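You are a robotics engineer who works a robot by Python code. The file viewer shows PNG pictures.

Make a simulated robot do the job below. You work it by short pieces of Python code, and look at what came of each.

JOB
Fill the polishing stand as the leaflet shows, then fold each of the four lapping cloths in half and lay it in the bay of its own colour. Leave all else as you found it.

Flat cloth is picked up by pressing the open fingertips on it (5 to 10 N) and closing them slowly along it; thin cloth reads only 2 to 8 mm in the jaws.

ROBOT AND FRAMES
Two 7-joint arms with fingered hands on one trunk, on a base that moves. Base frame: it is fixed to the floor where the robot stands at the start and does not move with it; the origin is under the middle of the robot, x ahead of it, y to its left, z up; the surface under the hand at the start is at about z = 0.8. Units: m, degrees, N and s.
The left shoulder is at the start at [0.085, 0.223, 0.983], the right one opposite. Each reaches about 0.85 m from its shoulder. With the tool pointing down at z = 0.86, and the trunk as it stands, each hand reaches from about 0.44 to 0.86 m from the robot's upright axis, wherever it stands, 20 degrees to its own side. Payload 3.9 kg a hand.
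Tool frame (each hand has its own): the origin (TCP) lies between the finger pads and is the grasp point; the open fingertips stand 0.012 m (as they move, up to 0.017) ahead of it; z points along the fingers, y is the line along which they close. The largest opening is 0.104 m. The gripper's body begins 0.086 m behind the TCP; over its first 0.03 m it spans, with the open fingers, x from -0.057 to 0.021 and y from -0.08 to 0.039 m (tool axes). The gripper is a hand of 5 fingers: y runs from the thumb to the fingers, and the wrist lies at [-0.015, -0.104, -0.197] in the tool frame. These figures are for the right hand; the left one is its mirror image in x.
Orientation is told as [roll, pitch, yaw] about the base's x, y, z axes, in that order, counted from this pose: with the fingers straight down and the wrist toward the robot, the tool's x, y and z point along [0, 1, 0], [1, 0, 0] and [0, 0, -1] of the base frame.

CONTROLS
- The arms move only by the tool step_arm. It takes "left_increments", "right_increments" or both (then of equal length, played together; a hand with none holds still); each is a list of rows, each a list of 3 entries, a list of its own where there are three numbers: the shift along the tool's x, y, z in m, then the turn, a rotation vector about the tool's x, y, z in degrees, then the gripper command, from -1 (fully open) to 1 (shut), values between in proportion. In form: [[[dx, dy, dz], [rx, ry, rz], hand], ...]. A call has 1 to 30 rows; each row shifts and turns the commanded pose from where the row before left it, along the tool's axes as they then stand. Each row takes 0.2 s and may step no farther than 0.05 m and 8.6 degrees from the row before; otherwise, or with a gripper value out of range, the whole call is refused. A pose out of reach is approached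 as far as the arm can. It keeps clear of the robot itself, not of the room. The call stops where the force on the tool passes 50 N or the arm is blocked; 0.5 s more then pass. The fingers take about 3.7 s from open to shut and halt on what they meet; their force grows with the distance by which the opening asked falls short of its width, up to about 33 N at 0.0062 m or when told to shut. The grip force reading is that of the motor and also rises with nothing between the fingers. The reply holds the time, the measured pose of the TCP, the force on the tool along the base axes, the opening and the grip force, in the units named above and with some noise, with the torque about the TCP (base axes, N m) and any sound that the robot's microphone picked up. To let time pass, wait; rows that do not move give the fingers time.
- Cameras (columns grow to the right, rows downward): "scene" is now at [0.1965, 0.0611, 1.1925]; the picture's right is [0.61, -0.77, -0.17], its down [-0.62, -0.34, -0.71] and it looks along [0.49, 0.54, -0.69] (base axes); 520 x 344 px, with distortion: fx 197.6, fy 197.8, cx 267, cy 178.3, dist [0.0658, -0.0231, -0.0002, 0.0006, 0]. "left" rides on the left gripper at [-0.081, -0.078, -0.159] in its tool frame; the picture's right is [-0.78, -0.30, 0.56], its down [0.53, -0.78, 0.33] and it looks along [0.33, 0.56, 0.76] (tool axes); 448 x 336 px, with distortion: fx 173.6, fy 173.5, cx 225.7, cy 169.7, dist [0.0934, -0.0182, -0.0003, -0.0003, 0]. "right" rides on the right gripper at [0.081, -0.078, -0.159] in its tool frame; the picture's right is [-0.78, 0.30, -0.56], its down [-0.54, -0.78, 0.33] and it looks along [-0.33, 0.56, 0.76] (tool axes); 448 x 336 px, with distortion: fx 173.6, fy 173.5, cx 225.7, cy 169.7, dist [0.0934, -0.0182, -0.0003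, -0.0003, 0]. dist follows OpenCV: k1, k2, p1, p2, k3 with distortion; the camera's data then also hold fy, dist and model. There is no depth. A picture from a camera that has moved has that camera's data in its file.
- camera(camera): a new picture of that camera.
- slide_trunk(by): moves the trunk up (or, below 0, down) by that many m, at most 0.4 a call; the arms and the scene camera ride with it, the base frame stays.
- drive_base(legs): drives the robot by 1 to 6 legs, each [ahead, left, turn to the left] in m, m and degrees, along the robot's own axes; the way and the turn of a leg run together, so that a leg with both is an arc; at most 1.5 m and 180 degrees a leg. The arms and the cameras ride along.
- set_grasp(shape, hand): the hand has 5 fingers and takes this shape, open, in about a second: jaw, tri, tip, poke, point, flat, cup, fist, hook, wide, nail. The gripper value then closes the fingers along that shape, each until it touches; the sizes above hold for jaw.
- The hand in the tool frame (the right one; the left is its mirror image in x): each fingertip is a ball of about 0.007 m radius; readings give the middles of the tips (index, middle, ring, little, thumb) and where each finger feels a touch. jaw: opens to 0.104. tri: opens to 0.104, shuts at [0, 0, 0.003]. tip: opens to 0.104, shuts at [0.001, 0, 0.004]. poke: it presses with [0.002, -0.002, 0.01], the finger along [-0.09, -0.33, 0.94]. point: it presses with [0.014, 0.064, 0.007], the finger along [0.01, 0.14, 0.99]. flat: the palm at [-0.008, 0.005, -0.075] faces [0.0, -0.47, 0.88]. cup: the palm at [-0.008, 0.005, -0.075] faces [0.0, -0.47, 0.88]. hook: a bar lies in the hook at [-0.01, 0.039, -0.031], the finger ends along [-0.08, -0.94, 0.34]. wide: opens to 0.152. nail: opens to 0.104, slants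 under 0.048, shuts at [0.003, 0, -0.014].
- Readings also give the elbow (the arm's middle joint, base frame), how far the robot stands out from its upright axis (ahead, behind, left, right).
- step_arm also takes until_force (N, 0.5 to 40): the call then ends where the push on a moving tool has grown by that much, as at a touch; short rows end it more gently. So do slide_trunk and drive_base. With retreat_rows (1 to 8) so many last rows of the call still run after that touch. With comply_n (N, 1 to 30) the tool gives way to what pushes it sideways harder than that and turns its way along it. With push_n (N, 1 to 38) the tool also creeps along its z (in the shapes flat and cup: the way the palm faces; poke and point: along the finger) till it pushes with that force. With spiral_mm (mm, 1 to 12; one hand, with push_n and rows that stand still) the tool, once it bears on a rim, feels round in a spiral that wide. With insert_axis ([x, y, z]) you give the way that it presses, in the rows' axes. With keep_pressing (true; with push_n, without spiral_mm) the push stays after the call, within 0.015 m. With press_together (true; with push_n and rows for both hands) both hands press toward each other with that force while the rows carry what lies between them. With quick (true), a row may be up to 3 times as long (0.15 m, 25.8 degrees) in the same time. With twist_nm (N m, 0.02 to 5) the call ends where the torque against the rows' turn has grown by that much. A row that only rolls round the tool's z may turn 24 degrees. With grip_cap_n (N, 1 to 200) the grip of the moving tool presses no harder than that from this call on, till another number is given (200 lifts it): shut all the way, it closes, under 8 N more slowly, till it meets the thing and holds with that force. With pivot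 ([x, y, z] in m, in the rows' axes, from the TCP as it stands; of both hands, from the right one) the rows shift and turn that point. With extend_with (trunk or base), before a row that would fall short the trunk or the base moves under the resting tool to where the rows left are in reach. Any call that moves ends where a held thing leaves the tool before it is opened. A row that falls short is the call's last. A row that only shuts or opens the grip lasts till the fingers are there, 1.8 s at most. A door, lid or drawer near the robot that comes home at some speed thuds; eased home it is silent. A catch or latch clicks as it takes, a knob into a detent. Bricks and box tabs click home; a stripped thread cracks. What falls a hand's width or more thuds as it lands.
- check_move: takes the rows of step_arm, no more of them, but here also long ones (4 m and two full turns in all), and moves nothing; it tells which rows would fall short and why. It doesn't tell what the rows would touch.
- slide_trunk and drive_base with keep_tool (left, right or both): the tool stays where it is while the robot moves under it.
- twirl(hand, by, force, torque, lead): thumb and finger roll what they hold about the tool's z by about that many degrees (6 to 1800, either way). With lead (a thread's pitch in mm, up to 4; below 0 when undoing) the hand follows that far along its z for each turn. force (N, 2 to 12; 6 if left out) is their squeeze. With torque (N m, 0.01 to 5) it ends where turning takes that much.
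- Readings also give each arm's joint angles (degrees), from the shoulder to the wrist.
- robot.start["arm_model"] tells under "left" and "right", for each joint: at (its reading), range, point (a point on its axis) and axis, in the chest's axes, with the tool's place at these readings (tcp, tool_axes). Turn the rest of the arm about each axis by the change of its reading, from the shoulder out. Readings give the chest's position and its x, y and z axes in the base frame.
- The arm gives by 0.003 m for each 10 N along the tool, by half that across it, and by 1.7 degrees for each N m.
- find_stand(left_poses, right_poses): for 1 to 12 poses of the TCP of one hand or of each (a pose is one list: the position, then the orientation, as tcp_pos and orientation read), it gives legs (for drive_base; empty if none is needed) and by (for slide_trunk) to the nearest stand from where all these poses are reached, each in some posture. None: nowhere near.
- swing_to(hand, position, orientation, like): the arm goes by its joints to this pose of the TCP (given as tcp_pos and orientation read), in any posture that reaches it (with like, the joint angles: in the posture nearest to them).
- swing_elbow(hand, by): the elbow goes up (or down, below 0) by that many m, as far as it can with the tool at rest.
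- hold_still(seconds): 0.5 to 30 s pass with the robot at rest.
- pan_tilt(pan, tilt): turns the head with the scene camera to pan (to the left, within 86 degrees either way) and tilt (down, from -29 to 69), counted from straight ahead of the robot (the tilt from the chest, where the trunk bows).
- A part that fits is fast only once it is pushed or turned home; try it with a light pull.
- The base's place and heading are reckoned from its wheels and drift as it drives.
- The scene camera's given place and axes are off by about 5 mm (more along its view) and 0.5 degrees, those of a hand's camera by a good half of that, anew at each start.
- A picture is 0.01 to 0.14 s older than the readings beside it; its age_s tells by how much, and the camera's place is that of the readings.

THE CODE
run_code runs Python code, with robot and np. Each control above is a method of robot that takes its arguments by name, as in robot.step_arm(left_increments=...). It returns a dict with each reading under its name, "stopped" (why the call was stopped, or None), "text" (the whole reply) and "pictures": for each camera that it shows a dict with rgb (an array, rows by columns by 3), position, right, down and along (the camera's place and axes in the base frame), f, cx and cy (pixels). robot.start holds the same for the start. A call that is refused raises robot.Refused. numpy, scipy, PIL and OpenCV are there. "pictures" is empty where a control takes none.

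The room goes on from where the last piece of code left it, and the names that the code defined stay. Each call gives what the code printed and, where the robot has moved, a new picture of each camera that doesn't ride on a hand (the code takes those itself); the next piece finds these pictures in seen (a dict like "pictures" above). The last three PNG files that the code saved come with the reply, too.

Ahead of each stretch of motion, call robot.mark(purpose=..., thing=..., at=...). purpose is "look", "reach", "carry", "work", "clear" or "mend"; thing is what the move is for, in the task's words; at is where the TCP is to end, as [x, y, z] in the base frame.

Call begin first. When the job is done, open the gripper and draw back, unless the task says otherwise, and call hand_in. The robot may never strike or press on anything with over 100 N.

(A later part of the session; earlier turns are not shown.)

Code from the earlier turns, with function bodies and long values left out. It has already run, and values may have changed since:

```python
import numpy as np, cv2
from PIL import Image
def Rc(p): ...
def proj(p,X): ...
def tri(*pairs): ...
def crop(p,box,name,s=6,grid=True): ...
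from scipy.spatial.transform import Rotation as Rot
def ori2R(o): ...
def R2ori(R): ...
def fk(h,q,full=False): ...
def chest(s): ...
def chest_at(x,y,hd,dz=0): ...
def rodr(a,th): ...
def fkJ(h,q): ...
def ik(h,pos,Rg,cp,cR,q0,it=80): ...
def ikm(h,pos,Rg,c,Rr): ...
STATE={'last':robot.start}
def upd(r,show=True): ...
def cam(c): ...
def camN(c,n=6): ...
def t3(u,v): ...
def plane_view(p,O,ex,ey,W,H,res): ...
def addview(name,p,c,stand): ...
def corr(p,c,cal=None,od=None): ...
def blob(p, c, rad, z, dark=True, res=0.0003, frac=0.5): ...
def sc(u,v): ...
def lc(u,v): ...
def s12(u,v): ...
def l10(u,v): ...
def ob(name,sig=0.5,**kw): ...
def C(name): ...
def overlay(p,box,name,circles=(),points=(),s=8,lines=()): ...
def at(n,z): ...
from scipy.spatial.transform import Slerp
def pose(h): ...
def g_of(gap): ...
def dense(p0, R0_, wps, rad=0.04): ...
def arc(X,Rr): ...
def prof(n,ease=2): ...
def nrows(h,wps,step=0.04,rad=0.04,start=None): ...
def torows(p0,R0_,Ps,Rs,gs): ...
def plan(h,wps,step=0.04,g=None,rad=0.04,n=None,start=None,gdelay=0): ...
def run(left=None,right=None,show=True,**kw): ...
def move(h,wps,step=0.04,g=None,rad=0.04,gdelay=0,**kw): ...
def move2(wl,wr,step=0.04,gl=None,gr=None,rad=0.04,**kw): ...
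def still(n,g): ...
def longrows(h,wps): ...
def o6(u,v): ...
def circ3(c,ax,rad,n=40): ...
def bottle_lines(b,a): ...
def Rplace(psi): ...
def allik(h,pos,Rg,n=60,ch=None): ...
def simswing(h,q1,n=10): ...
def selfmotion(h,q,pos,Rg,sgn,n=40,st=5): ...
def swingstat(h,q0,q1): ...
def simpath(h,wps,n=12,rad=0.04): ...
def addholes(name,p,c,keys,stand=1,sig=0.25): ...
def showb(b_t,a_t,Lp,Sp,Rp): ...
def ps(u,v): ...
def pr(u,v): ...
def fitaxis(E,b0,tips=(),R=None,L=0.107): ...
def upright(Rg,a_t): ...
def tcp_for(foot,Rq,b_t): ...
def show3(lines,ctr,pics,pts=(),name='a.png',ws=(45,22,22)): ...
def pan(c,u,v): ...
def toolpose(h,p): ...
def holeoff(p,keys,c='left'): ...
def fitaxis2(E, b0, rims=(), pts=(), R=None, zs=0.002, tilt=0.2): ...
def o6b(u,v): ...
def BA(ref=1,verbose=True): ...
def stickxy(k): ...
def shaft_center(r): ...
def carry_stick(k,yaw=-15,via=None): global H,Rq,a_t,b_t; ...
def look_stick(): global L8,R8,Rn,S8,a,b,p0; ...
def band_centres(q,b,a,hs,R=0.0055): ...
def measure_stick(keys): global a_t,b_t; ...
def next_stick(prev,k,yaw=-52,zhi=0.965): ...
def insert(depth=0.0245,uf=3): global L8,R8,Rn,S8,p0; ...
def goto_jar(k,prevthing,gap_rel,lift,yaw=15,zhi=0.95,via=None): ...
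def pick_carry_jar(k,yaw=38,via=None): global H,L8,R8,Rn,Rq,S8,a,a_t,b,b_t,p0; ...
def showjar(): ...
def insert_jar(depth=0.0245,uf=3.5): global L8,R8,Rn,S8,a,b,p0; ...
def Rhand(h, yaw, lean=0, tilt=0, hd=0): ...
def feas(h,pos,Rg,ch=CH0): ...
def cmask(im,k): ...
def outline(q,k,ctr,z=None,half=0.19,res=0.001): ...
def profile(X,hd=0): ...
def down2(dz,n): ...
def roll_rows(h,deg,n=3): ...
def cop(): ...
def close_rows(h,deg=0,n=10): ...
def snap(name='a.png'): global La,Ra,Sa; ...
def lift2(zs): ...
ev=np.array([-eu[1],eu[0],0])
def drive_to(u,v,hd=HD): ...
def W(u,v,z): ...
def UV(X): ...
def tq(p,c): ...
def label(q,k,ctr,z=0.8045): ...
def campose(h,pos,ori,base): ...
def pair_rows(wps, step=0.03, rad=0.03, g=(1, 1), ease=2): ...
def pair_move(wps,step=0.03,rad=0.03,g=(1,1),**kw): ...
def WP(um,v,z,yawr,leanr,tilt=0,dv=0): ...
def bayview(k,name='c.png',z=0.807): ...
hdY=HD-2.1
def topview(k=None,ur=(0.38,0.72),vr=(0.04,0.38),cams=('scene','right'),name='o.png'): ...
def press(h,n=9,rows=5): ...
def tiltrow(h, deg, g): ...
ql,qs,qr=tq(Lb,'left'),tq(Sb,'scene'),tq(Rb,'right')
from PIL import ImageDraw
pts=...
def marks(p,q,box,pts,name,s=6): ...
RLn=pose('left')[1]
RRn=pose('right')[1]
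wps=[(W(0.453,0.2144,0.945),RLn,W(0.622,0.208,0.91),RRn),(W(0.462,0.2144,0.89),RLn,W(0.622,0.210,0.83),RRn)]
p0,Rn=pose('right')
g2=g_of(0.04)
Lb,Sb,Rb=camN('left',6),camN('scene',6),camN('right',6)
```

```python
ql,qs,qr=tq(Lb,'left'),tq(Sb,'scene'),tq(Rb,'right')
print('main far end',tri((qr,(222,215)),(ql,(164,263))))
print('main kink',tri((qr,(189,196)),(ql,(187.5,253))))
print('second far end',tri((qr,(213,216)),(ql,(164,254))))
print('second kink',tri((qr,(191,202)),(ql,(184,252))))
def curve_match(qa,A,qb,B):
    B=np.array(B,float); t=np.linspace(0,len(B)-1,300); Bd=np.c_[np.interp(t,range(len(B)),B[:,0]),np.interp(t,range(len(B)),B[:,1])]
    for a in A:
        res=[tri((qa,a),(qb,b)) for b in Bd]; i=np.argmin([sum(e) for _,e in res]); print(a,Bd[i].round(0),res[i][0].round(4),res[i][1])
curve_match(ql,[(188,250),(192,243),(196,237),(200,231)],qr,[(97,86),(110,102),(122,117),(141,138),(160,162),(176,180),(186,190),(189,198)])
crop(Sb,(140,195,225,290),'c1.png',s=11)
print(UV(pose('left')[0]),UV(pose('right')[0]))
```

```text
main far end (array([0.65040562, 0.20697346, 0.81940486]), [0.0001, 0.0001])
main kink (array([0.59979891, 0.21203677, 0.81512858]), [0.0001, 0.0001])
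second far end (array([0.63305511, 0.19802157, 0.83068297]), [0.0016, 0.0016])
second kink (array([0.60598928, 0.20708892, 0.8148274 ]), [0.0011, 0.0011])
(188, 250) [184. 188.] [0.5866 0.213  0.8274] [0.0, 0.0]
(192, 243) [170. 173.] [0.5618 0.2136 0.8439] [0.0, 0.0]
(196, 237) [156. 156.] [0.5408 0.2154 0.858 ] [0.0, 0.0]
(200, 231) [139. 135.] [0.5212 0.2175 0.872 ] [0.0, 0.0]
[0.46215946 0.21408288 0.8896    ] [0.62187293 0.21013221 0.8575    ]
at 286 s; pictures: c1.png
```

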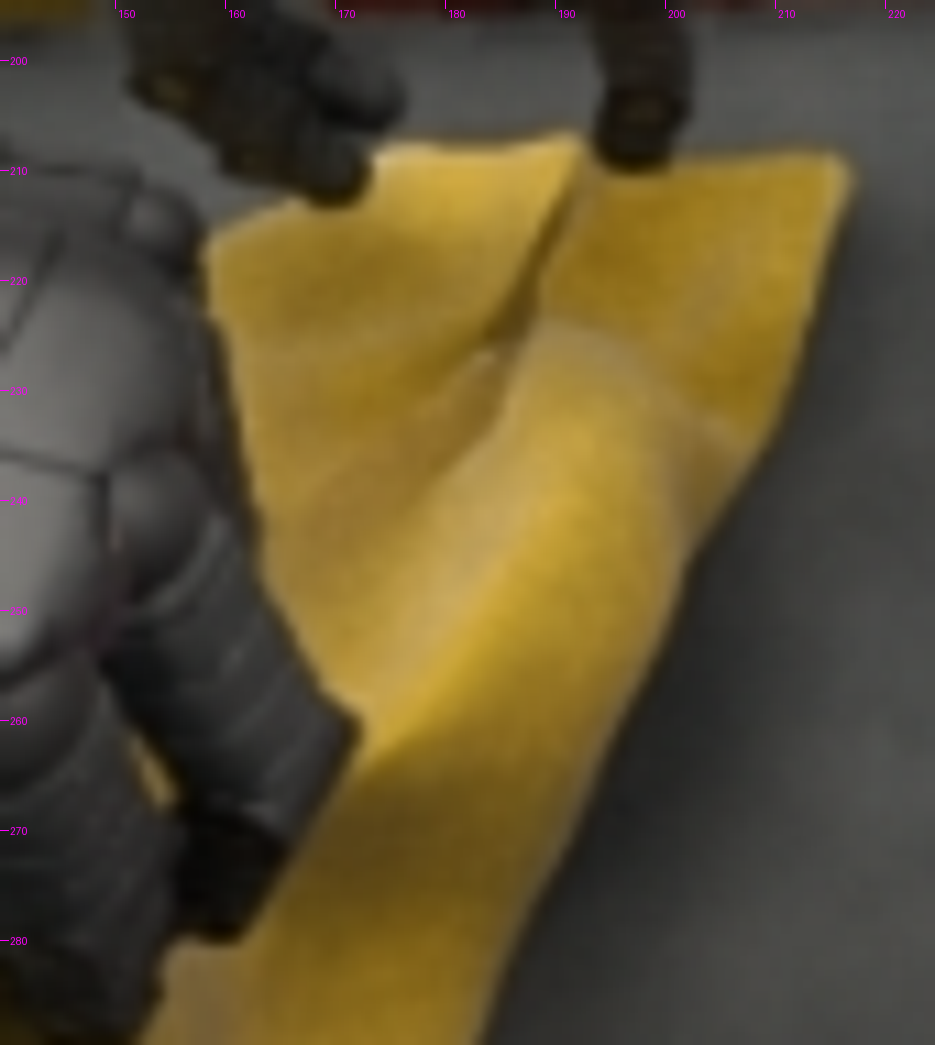

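```python
RR=Rhand('right',88,3,0.8,hdY); p0,Rn=pose('right')
r=run(right=torows(p0,Rn,[W(0.624,0.209,z) for z in (0.848,0.834,0.822,0.8165,0.8145)],[RR]*5,[g2]*5))
r=run(right=still(4,g2),push_n=4,keep_pressing=True); cop()
p0,Rn=pose('right'); g3=g_of(0.082); n=8
r=run(right=torows(p0,Rn,[p0-ev*0.021*min(1,(i+0.5)/(n-1)) for i in range(n)],[Rn]*n,[g3]*n),push_n=4); cop()
print(UV(pose('right')[0]),r['right_fingertips'])
snap(); Lb,Sb,Rb=camN('left',6),camN('scene',6),camN('right',6)
crop(Rb,(60,60,280,290),'c1.png',s=5); crop(Lb,(130,190,290,320),'c2.png',s=7)
```

```text
stopped: None t 287.4
  right [0.6084 0.2519 0.8141] [-3.0, -0.7, 89.9] F [0.2, 0.1, 0.6] gap 0.0409 gf 0.2 q [105.   6. -85.  82.  94. -57. -12.]
  | right joints allow a turn about the tool's z of: [60.0, -70.0]
stopped: None t 288.6
  right [0.6082 0.2522 0.8133] [-3.0, -0.8, 89.9] F [0.1, -0.3, 4.5] gap 0.0407 gf 0.2 q [105.   6. -85.  82.  94. -57. -12.]
  | right joints allow a turn about the tool's z of: [60.0, -70.0]
   left Fz -0.3 T [-0.08, 0.0, 0.0] cop y -0.160 None
   right Fz 4.5 T [-0.06, 0.07, 0.06] cop y -0.013 None
stopped: None t 290.8
  right [0.6096 0.2306 0.8133] [-3.0, -0.4, 89.8] F [0.2, -1.3, 3.7] gap 0.059 gf 0.9 q [104.   9. -84.  85.  94. -58. -13.]
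  | right joints allow a turn about the tool's z of: [70.0, -80.0]
   left Fz -0.2 T [-0.07, -0.02, 0.01] cop y -0.140 None
   right Fz 3.7 T [-0.21, 0.07, 0.03] cop y -0.057 None
[0.62420089 0.18751472 0.8133    ] [[0.0087, 0.0352, 0.0039], [-0.0089, 0.0383, 0.004], [-0.0247, -0.0056, -0.062], [-0.0374, -0.0066, -0.0674], [0.0007, -0.0373, 0.0033]]
at 291 s; pictures: scene, a.png, c1.png, c2.png
```

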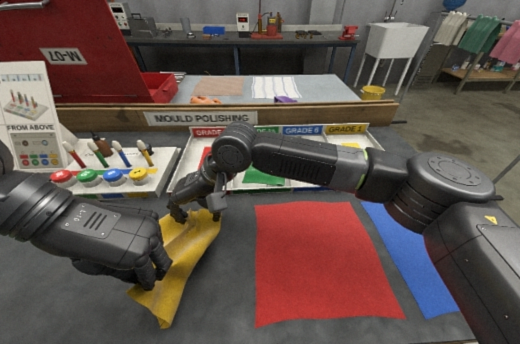

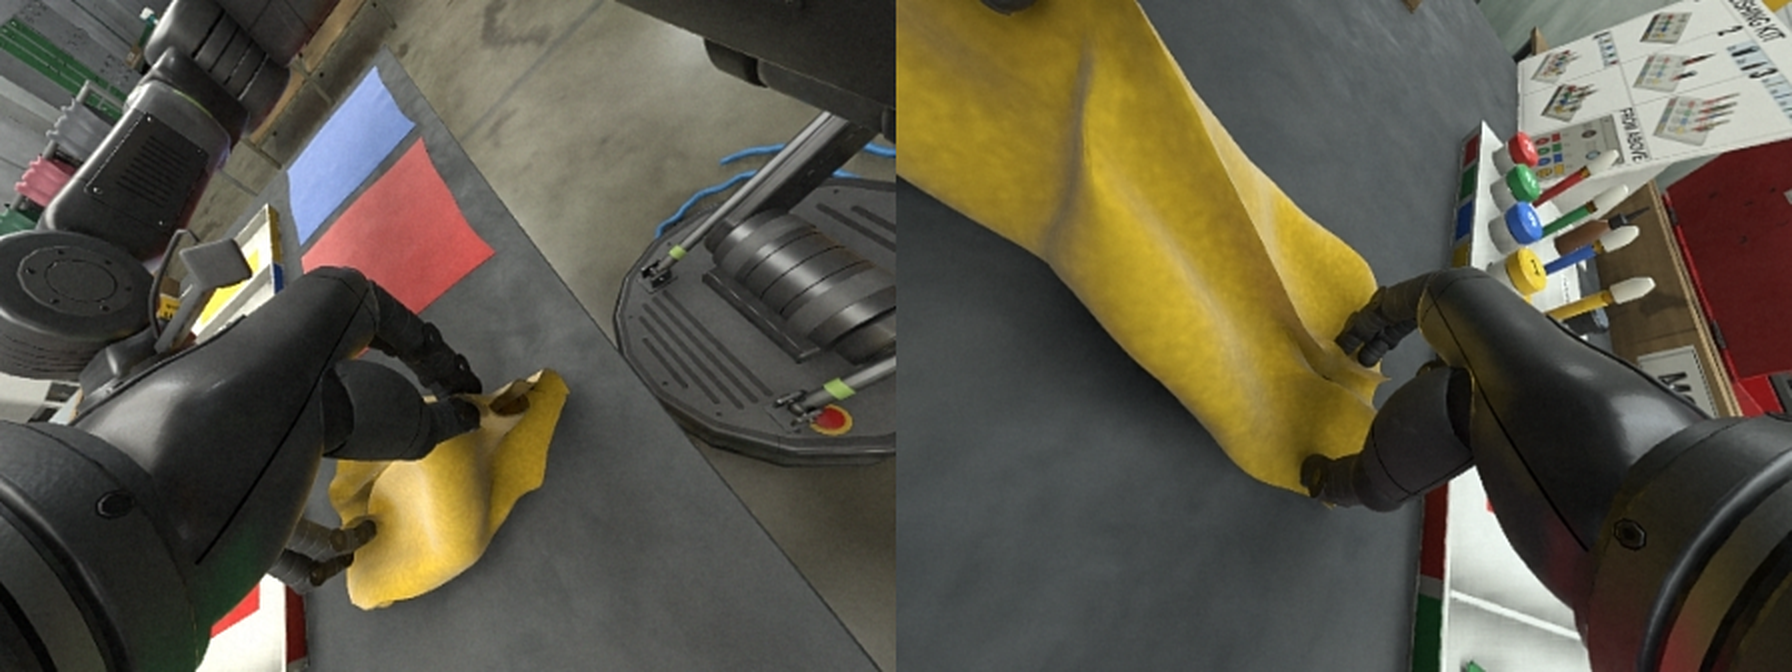

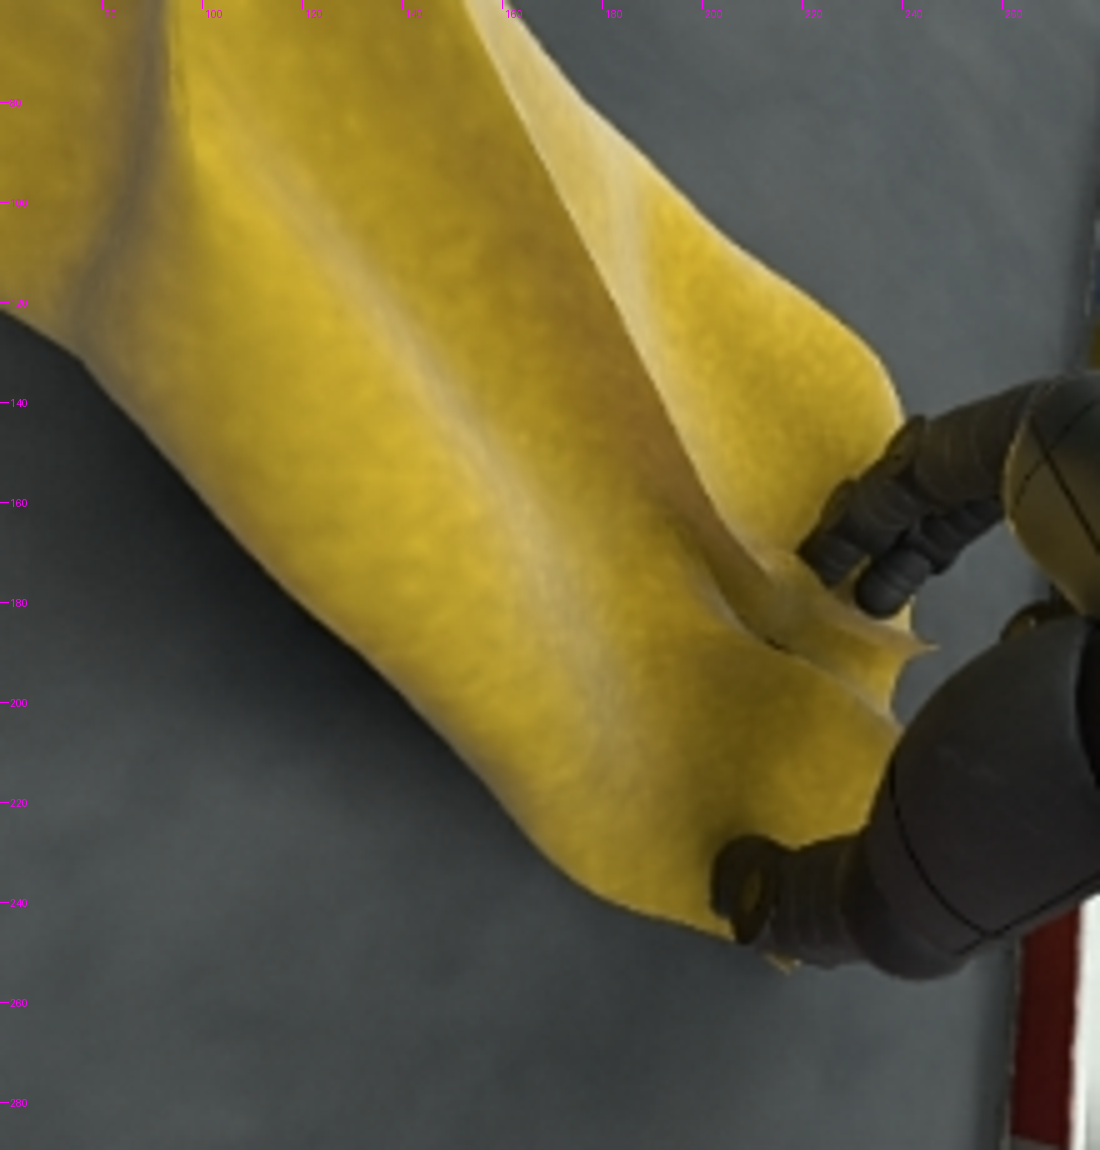

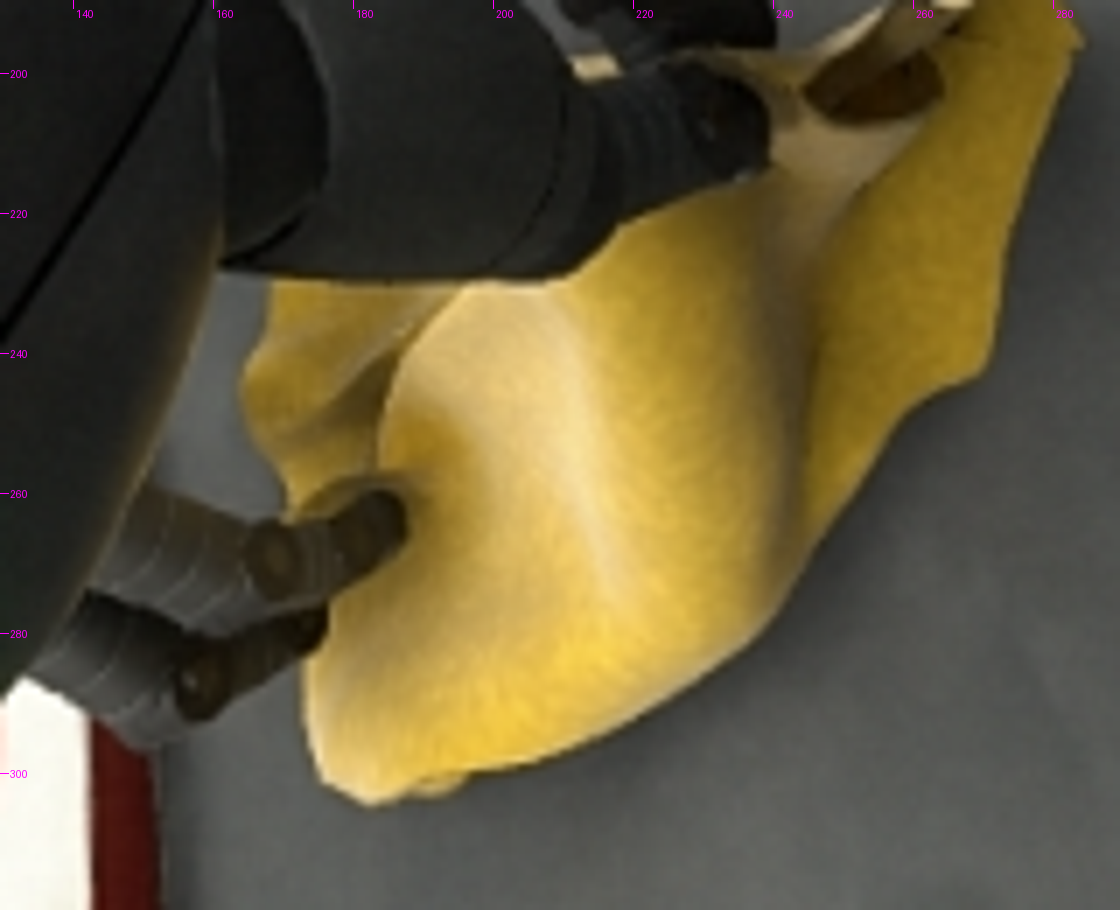

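```python
ql,qs,qr=tq(Lb,'left'),tq(Sb,'scene'),tq(Rb,'right')
main_r=[(152,60),(172,100),(190,135),(200,157),(208,170),(214,175),(222,179),(235,185),(246,189)]
sec_r=[(195,165),(203,180),(210,187),(220,191),(230,198),(238,204)]
print('main'); curve_match(ql,[(196,231),(188,237),(184,246),(184,255),(178,258),(172,262)],qr,main_r)
print('second'); curve_match(ql,[(190,235),(180,243),(172,249),(165,246)],qr,sec_r)
pts=[('%.2f'%v,[0.624,v,0.8035]) for v in (0.17,0.18,0.19,0.2,0.21,0.22,0.23)]
marks(Rb,qr,(180,140,260,230),pts,'c1.png',11); marks(Lb,ql,(150,222,220,290),pts,'c2.png',13); marks(Sb,qs,(160,200,230,250),pts,'c3.png',14)
```

```text
main
(196, 231) [175. 105.] [0.5334 0.211  0.8643] [0.0001, 0.0001]
(188, 237) [197. 150.] [0.5671 0.2025 0.8438] [0.0, 0.0]
(184, 246) [211. 173.] [0.5969 0.2024 0.8236] [0.0, 0.0]
(184, 255) [218. 177.] [0.6124 0.2102 0.8107] [0.0, 0.0]
(178, 258) [227. 181.] [0.6239 0.21   0.8131] [0.0001, 0.0001]
(172, 262) [236. 185.] [0.6371 0.2109 0.8144] [0.0, 0.0]
second
(190, 235) [195. 165.] [0.5745 0.1957 0.831 ] [0.0004, 0.0004]
(180, 243) [216. 189.] [0.6106 0.1914 0.8172] [0.0, 0.0]
(172, 249) [230. 198.] [0.6329 0.1917 0.8151] [0.0, 0.0]
(165, 246) [238. 204.] [0.637  0.1847 0.8256] [0.0, 0.0]
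at 291 s; pictures: c1.png, c2.png, c3.png
```

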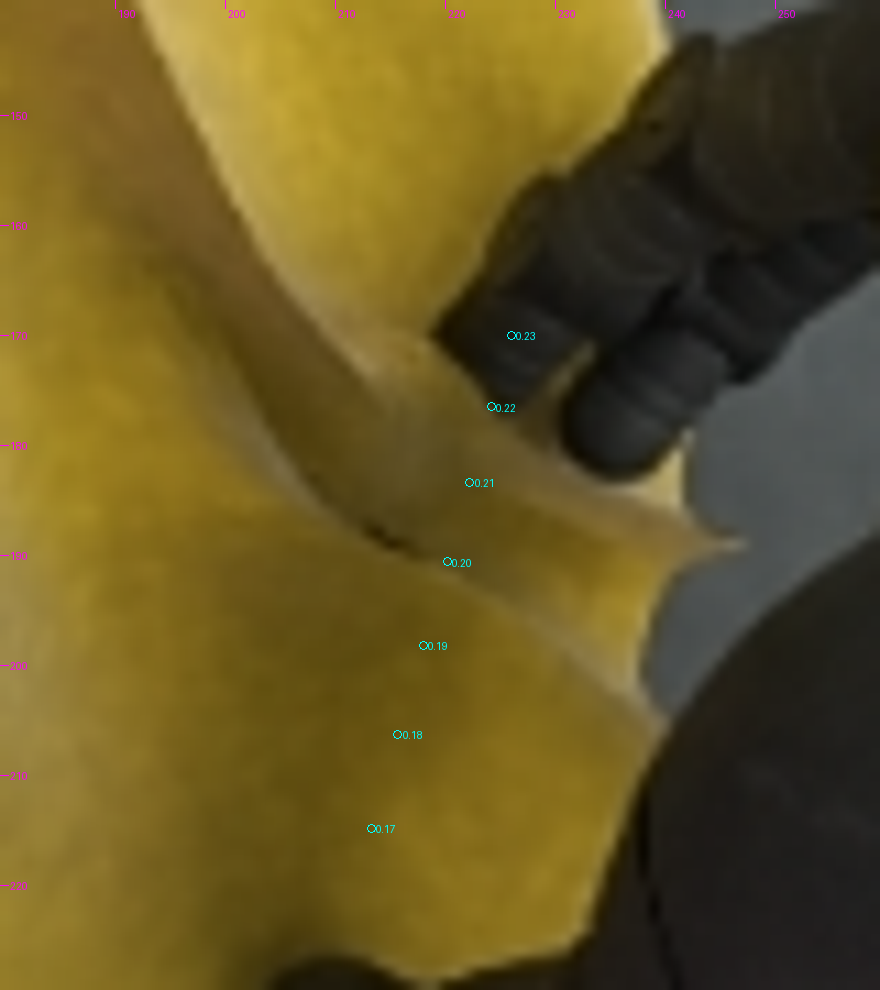

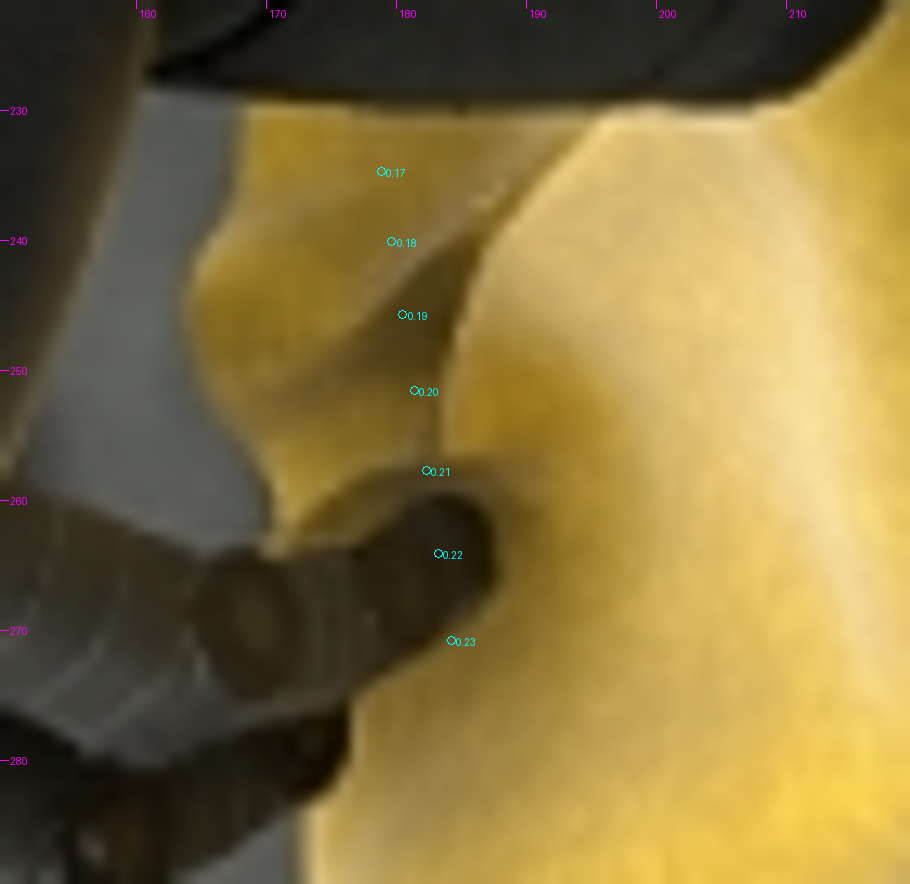

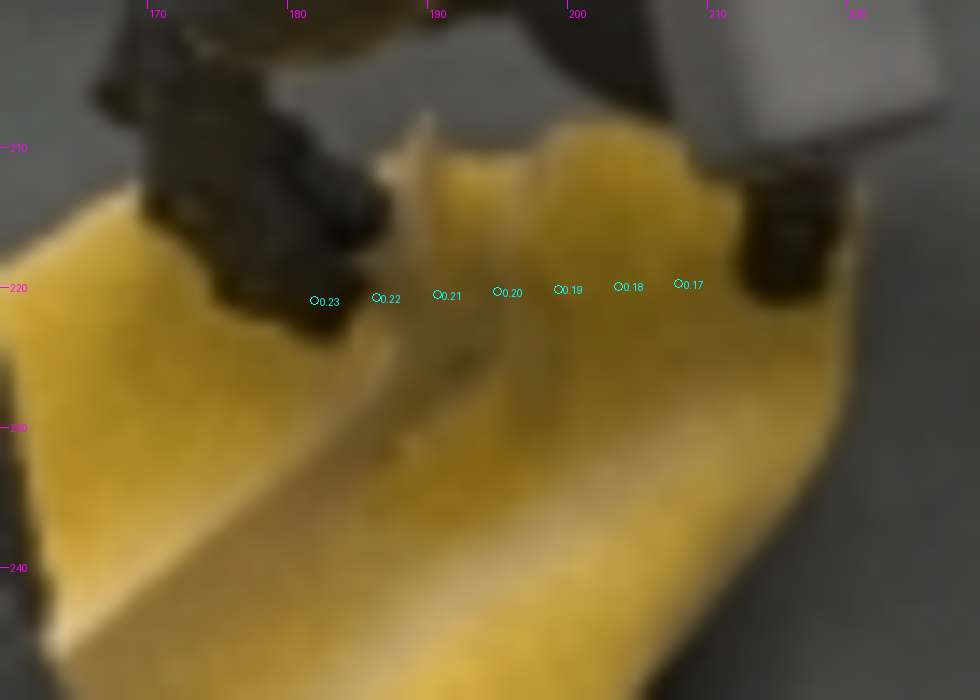

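```python
p0,Rn=pose('right'); n=6
r=run(right=torows(p0,Rn,[p0-ev*0.008*min(1,(i+0.5)/(n-1)) for i in range(n)],[Rn]*n,[-1.0]*n)+still(3,-1.0),push_n=4); cop()
print(UV(pose('right')[0]),r['right_fingertips'])
Lb,Sb,Rb=camN('left',6),camN('scene',6),camN('right',6); ql,qs,qr=tq(Lb,'left'),tq(Sb,'scene'),tq(Rb,'right')
pts=[('%.2f'%v,[0.60,v,0.8035]) for v in (0.16,0.18,0.2,0.22,0.24)]
marks(Rb,qr,(130,70,270,270),pts,'c1.png',6); marks(Lb,ql,(140,210,240,310),pts,'c2.png',10); marks(Sb,qs,(150,195,240,270),pts,'c3.png',11)
```

```text
stopped: None t 294.1
  right [0.6105 0.2238 0.8098] [-3.1, -1.3, 89.9] F [0.4, 2.6, 3.5] gap 0.0974 gf 0.0 q [104.  11. -84.  87.  93. -57. -13.]
  | right joints allow a turn about the tool's z of: [70.0, -80.0]
   left Fz -0.4 T [-0.06, -0.02, 0.01] cop y -0.120 None
   right Fz 3.5 T [0.21, 0.03, 0.08] cop y 0.060 None
[0.62462435 0.18066851 0.8098    ] [[0.0082, 0.0592, 0.0018], [-0.009, 0.061, 0.0031], [-0.0253, -0.0079, -0.0545], [-0.036, -0.0082, -0.0619], [0.0001, -0.0596, 0.0001]]
at 294 s; pictures: scene, c1.png, c2.png, c3.png
```

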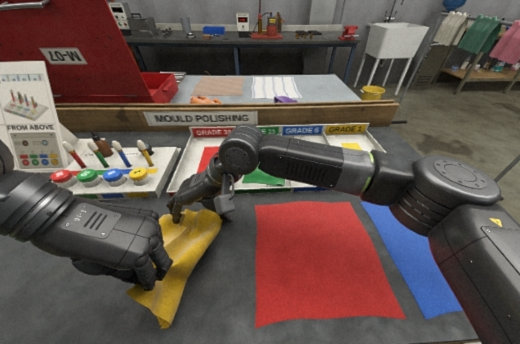

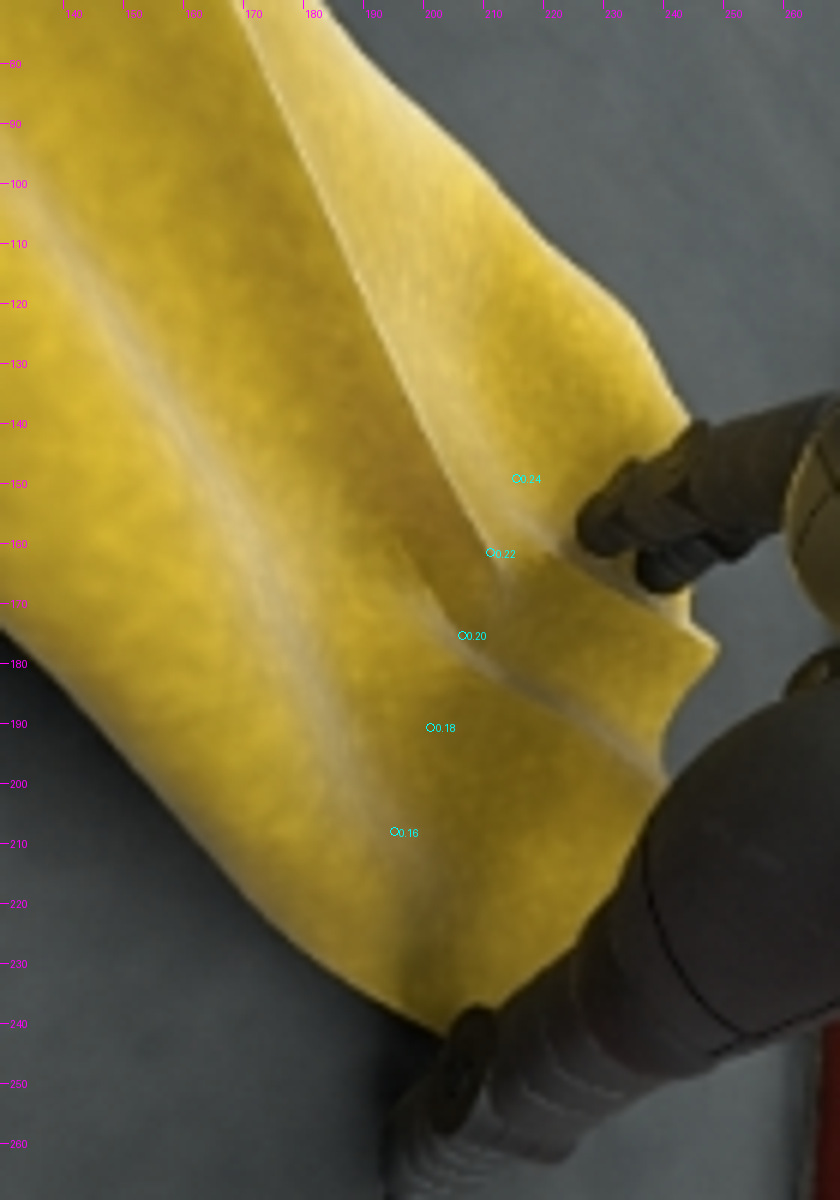

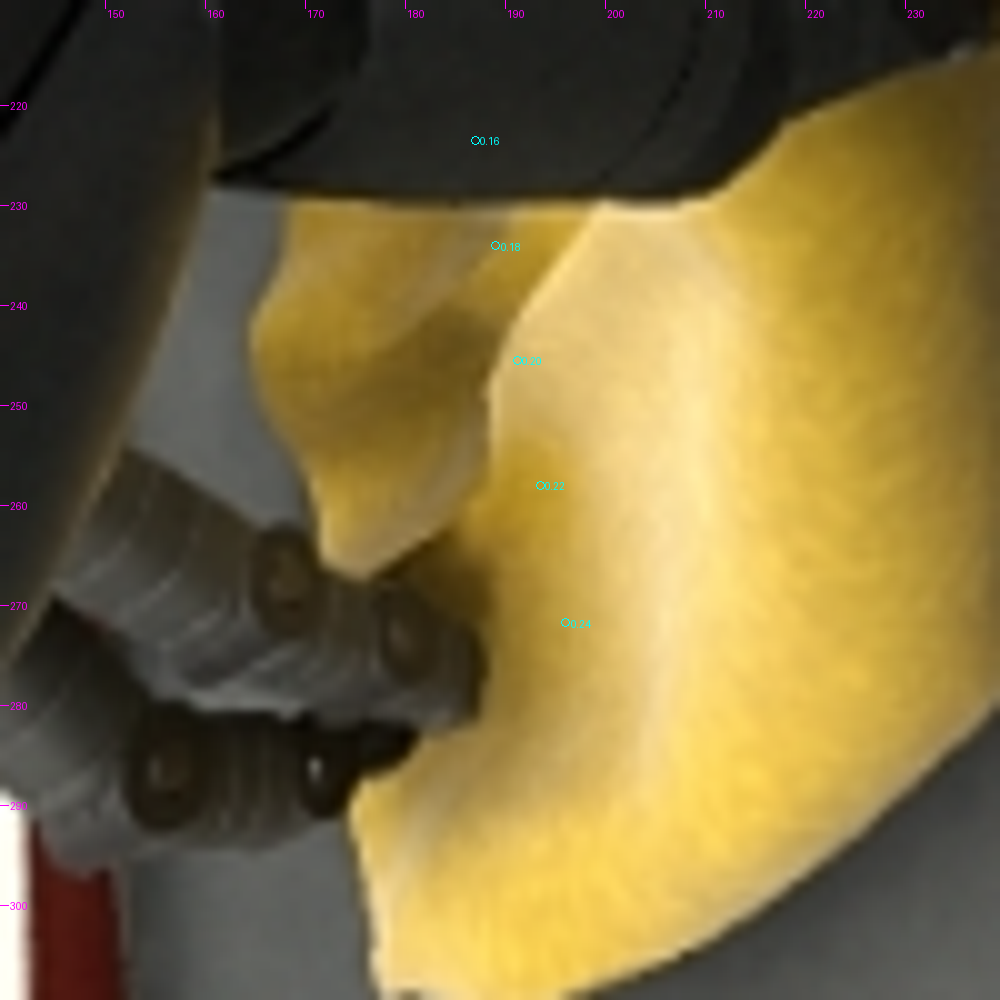

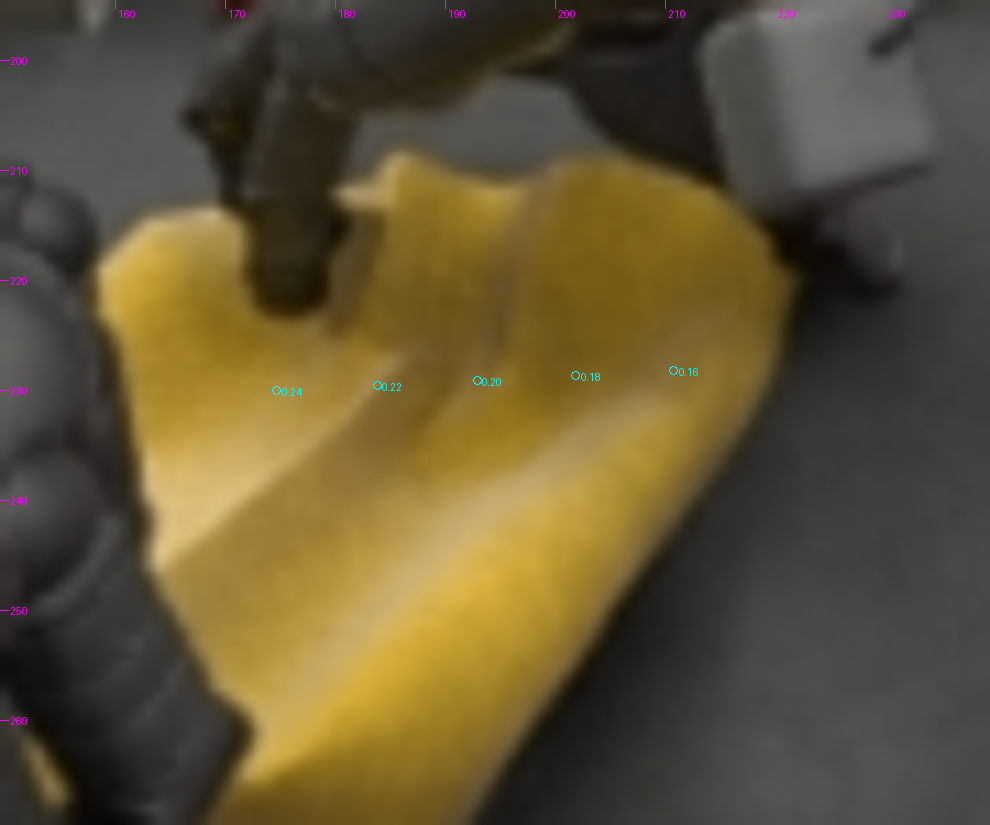

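```python
fin_r=[(168,70),(176,88),(184,107),(192,125),(200,142),(207,155),(212,162),(214,168)]
fin_s=[(163.5,246),(170,240.5),(176,235.5),(181,231),(185,227.5),(187,226)]
print('L-R'); curve_match(ql,[(199,230),(195,236),(191,242),(188.5,248),(188.5,254)],qr,fin_r)
print('S-R'); curve_match(qs,fin_s,qr,fin_r)
for ln in (-20,-15,-10):
    q,e=feas('right',W(0.59,0.207,0.822),Rhand('right',88,ln,0,hdY),ch=chest(STATE['last'])); print(ln,np.round(q),e)
```

```text
L-R
(199, 230) [174.  83.] [0.5257 0.2135 0.8678] [0.0, 0.0]
(195, 236) [189. 118.] [0.5474 0.2104 0.8517] [0.0, 0.0]
(191, 242) [201. 145.] [0.5712 0.2076 0.8349] [0.0, 0.0]
(188.5, 248) [210. 159.] [0.5902 0.2082 0.8217] [0.0, 0.0]
(188.5, 254) [214. 168.] [0.6042 0.2115 0.8081] [0.0005, 0.0005]
S-R
(163.5, 246) [197. 136.] [0.5801 0.2675 0.7725] [0.0, 0.0]
(170, 240.5) [203. 148.] [0.597  0.2604 0.7661] [0.0, 0.0]
(176, 235.5) [208. 156.] [0.6045 0.2466 0.7742] [0.0, 0.0]
(181, 231) [212. 162.] [0.6078 0.2327 0.7867] [0.0, 0.0]
(185, 227.5) [212. 162.] [0.5967 0.2132 0.8145] [0.001, 0.001]
(187, 226) [212. 162.] [0.5924 0.205  0.8256] [0.0012, 0.0012]
-20 [104.   3. -85.  70. 117. -66. -18.] 0.00016003198920623444
-15 [105.   4. -85.  75. 113. -63. -16.] 0.00011513004111948727
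-10 [106.   5. -86.  79. 108. -60. -13.] 8.65025465534558e-05
at 294 s; pictures: none, as the robot has not moved
```

```python
RR=Rhand('right',90,-15,0.3,hdY); p0,Rn=pose('right'); g4=g_of(0.020); u0,v0,_=UV(p0)
robot.mark(purpose='mend',thing='yellow lapping cloth',at=W(0.587,0.2085,0.82).round(3).tolist())
Ps=[W(u0,v0,0.82),W(u0,v0,0.838),W(u0-0.004,v0+0.006,0.852),W(u0-0.012,v0+0.015,0.858),W(0.604,0.204,0.858),W(0.599,0.2085,0.856)]
Rs=Slerp([0,1],Rot.from_matrix([Rn,RR]))([0,0.1,0.3,0.55,0.8,1]).as_matrix()
r=run(right=torows(p0,Rn,Ps,Rs,[-1,-1]+[g4]*4)+still(2,g4))
snap(); Lb,Rb=camN('left',4),camN('right',4); ql,qr=tq(Lb,'left'),tq(Rb,'right')
pts=[('a',[0.5474,0.2104,0.8517]),('b',[0.5712,0.2076,0.8349]),('c',[0.5902,0.2082,0.8217])]
marks(Rb,qr,(110,110,270,290),pts,'c1.png',6); marks(Lb,ql,(140,210,240,310),pts,'c2.png',10)
```

```text
stopped: None t 296.5
  right [0.5833 0.2492 0.8543] [15.2, 0.1, 92.0] F [0.4, -0.1, -0.1] gap 0.0227 gf 0.0 q [104.   2. -77.  70. 110. -72. -18.]
  | right joints allow a turn about the tool's z of: [110.0, -50.0]
at 296 s; pictures: scene, a.png, c1.png, c2.png
```

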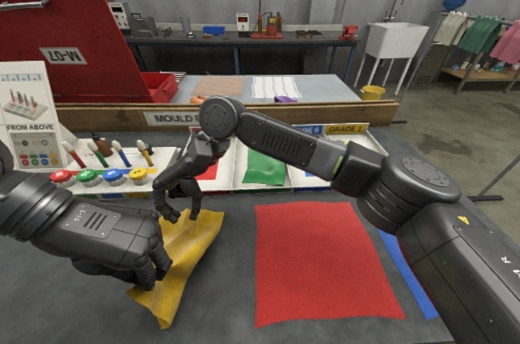

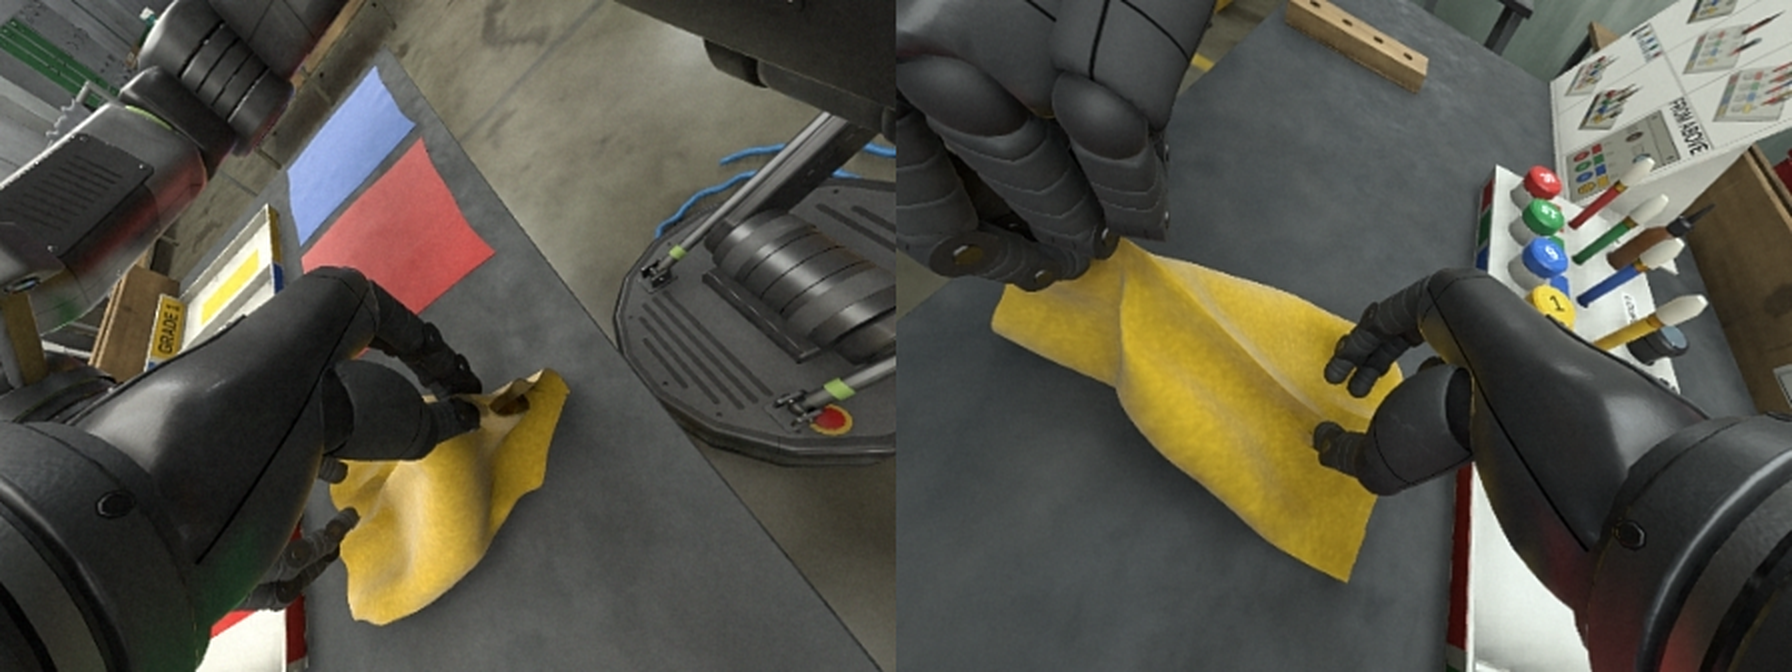

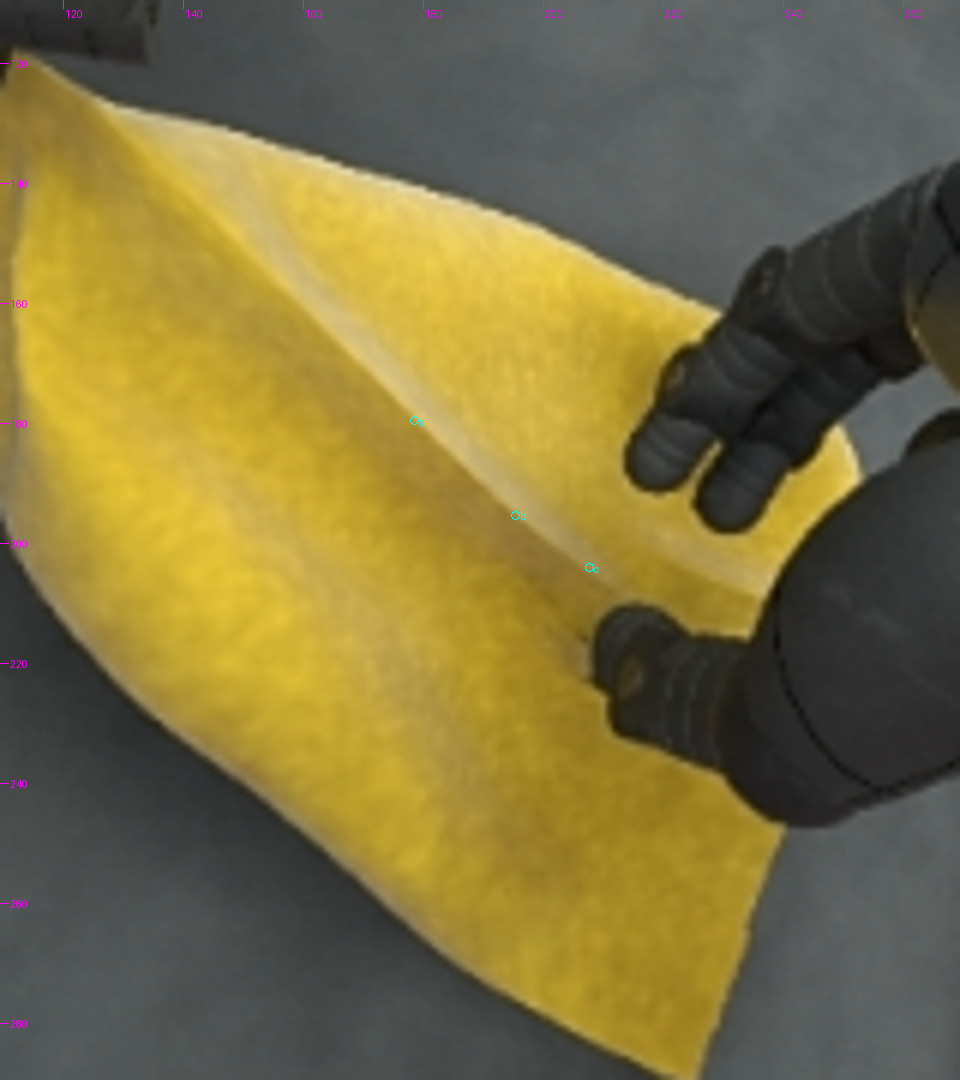

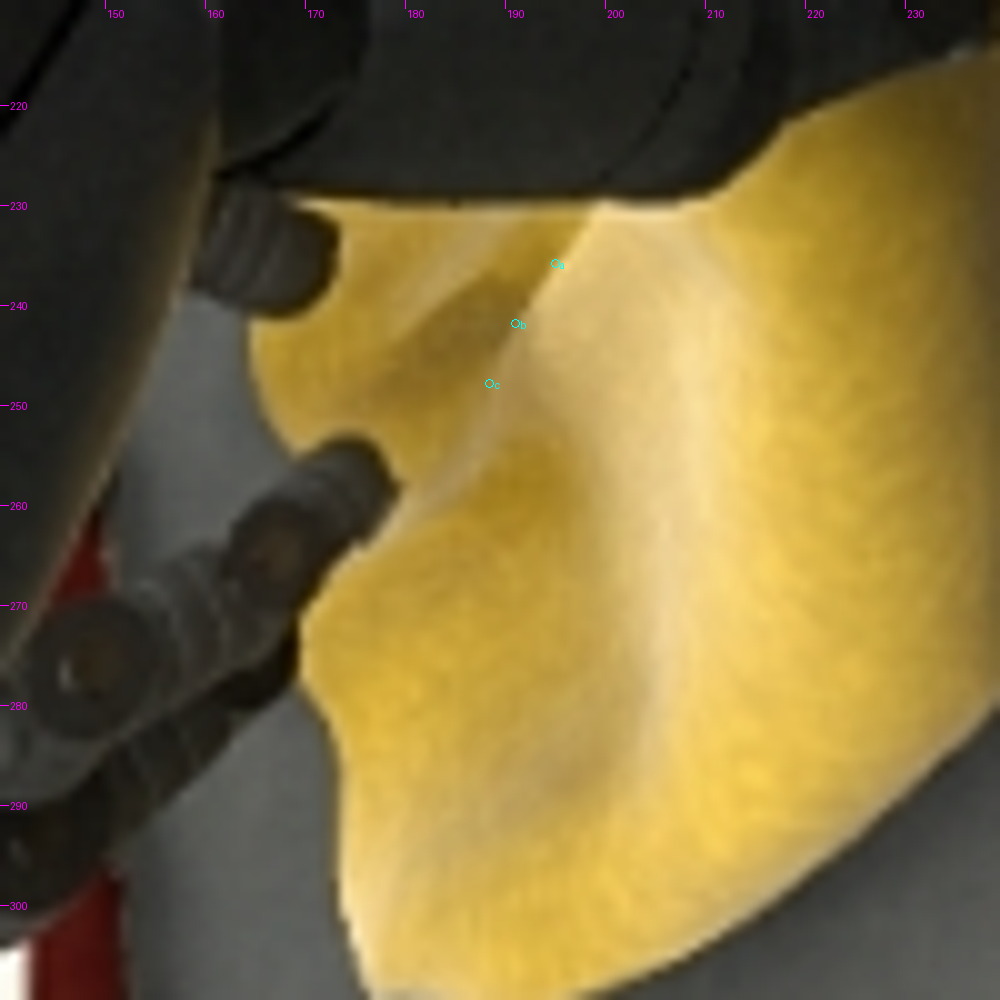

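```python
p0,Rn=pose('right')
Ps=[W(0.595,0.2085,0.846),W(0.590,0.2085,0.833),W(0.586,0.2085,0.822),W(0.584,0.2085,0.8175)]
r=run(right=torows(p0,Rn,Ps,[RR]*4,[g4]*4))
Lb,Rb=camN('left',4),camN('right',4); ql,qr=tq(Lb,'left'),tq(Rb,'right')
marks(Rb,qr,(150,120,270,260),pts,'c1.png',7); marks(Lb,ql,(150,215,230,295),pts,'c2.png',11)
```

```text
stopped: None t 297.8
  right [0.5675 0.2491 0.8168] [14.8, -0.4, 92.0] F [0.5, -0.1, 0.2] gap 0.0211 gf 0.0 q [101.   4. -80.  76. 107. -66. -16.]
  | right joints allow a turn about the tool's z of: [80.0, -60.0]
at 298 s; pictures: scene, c1.png, c2.png
```

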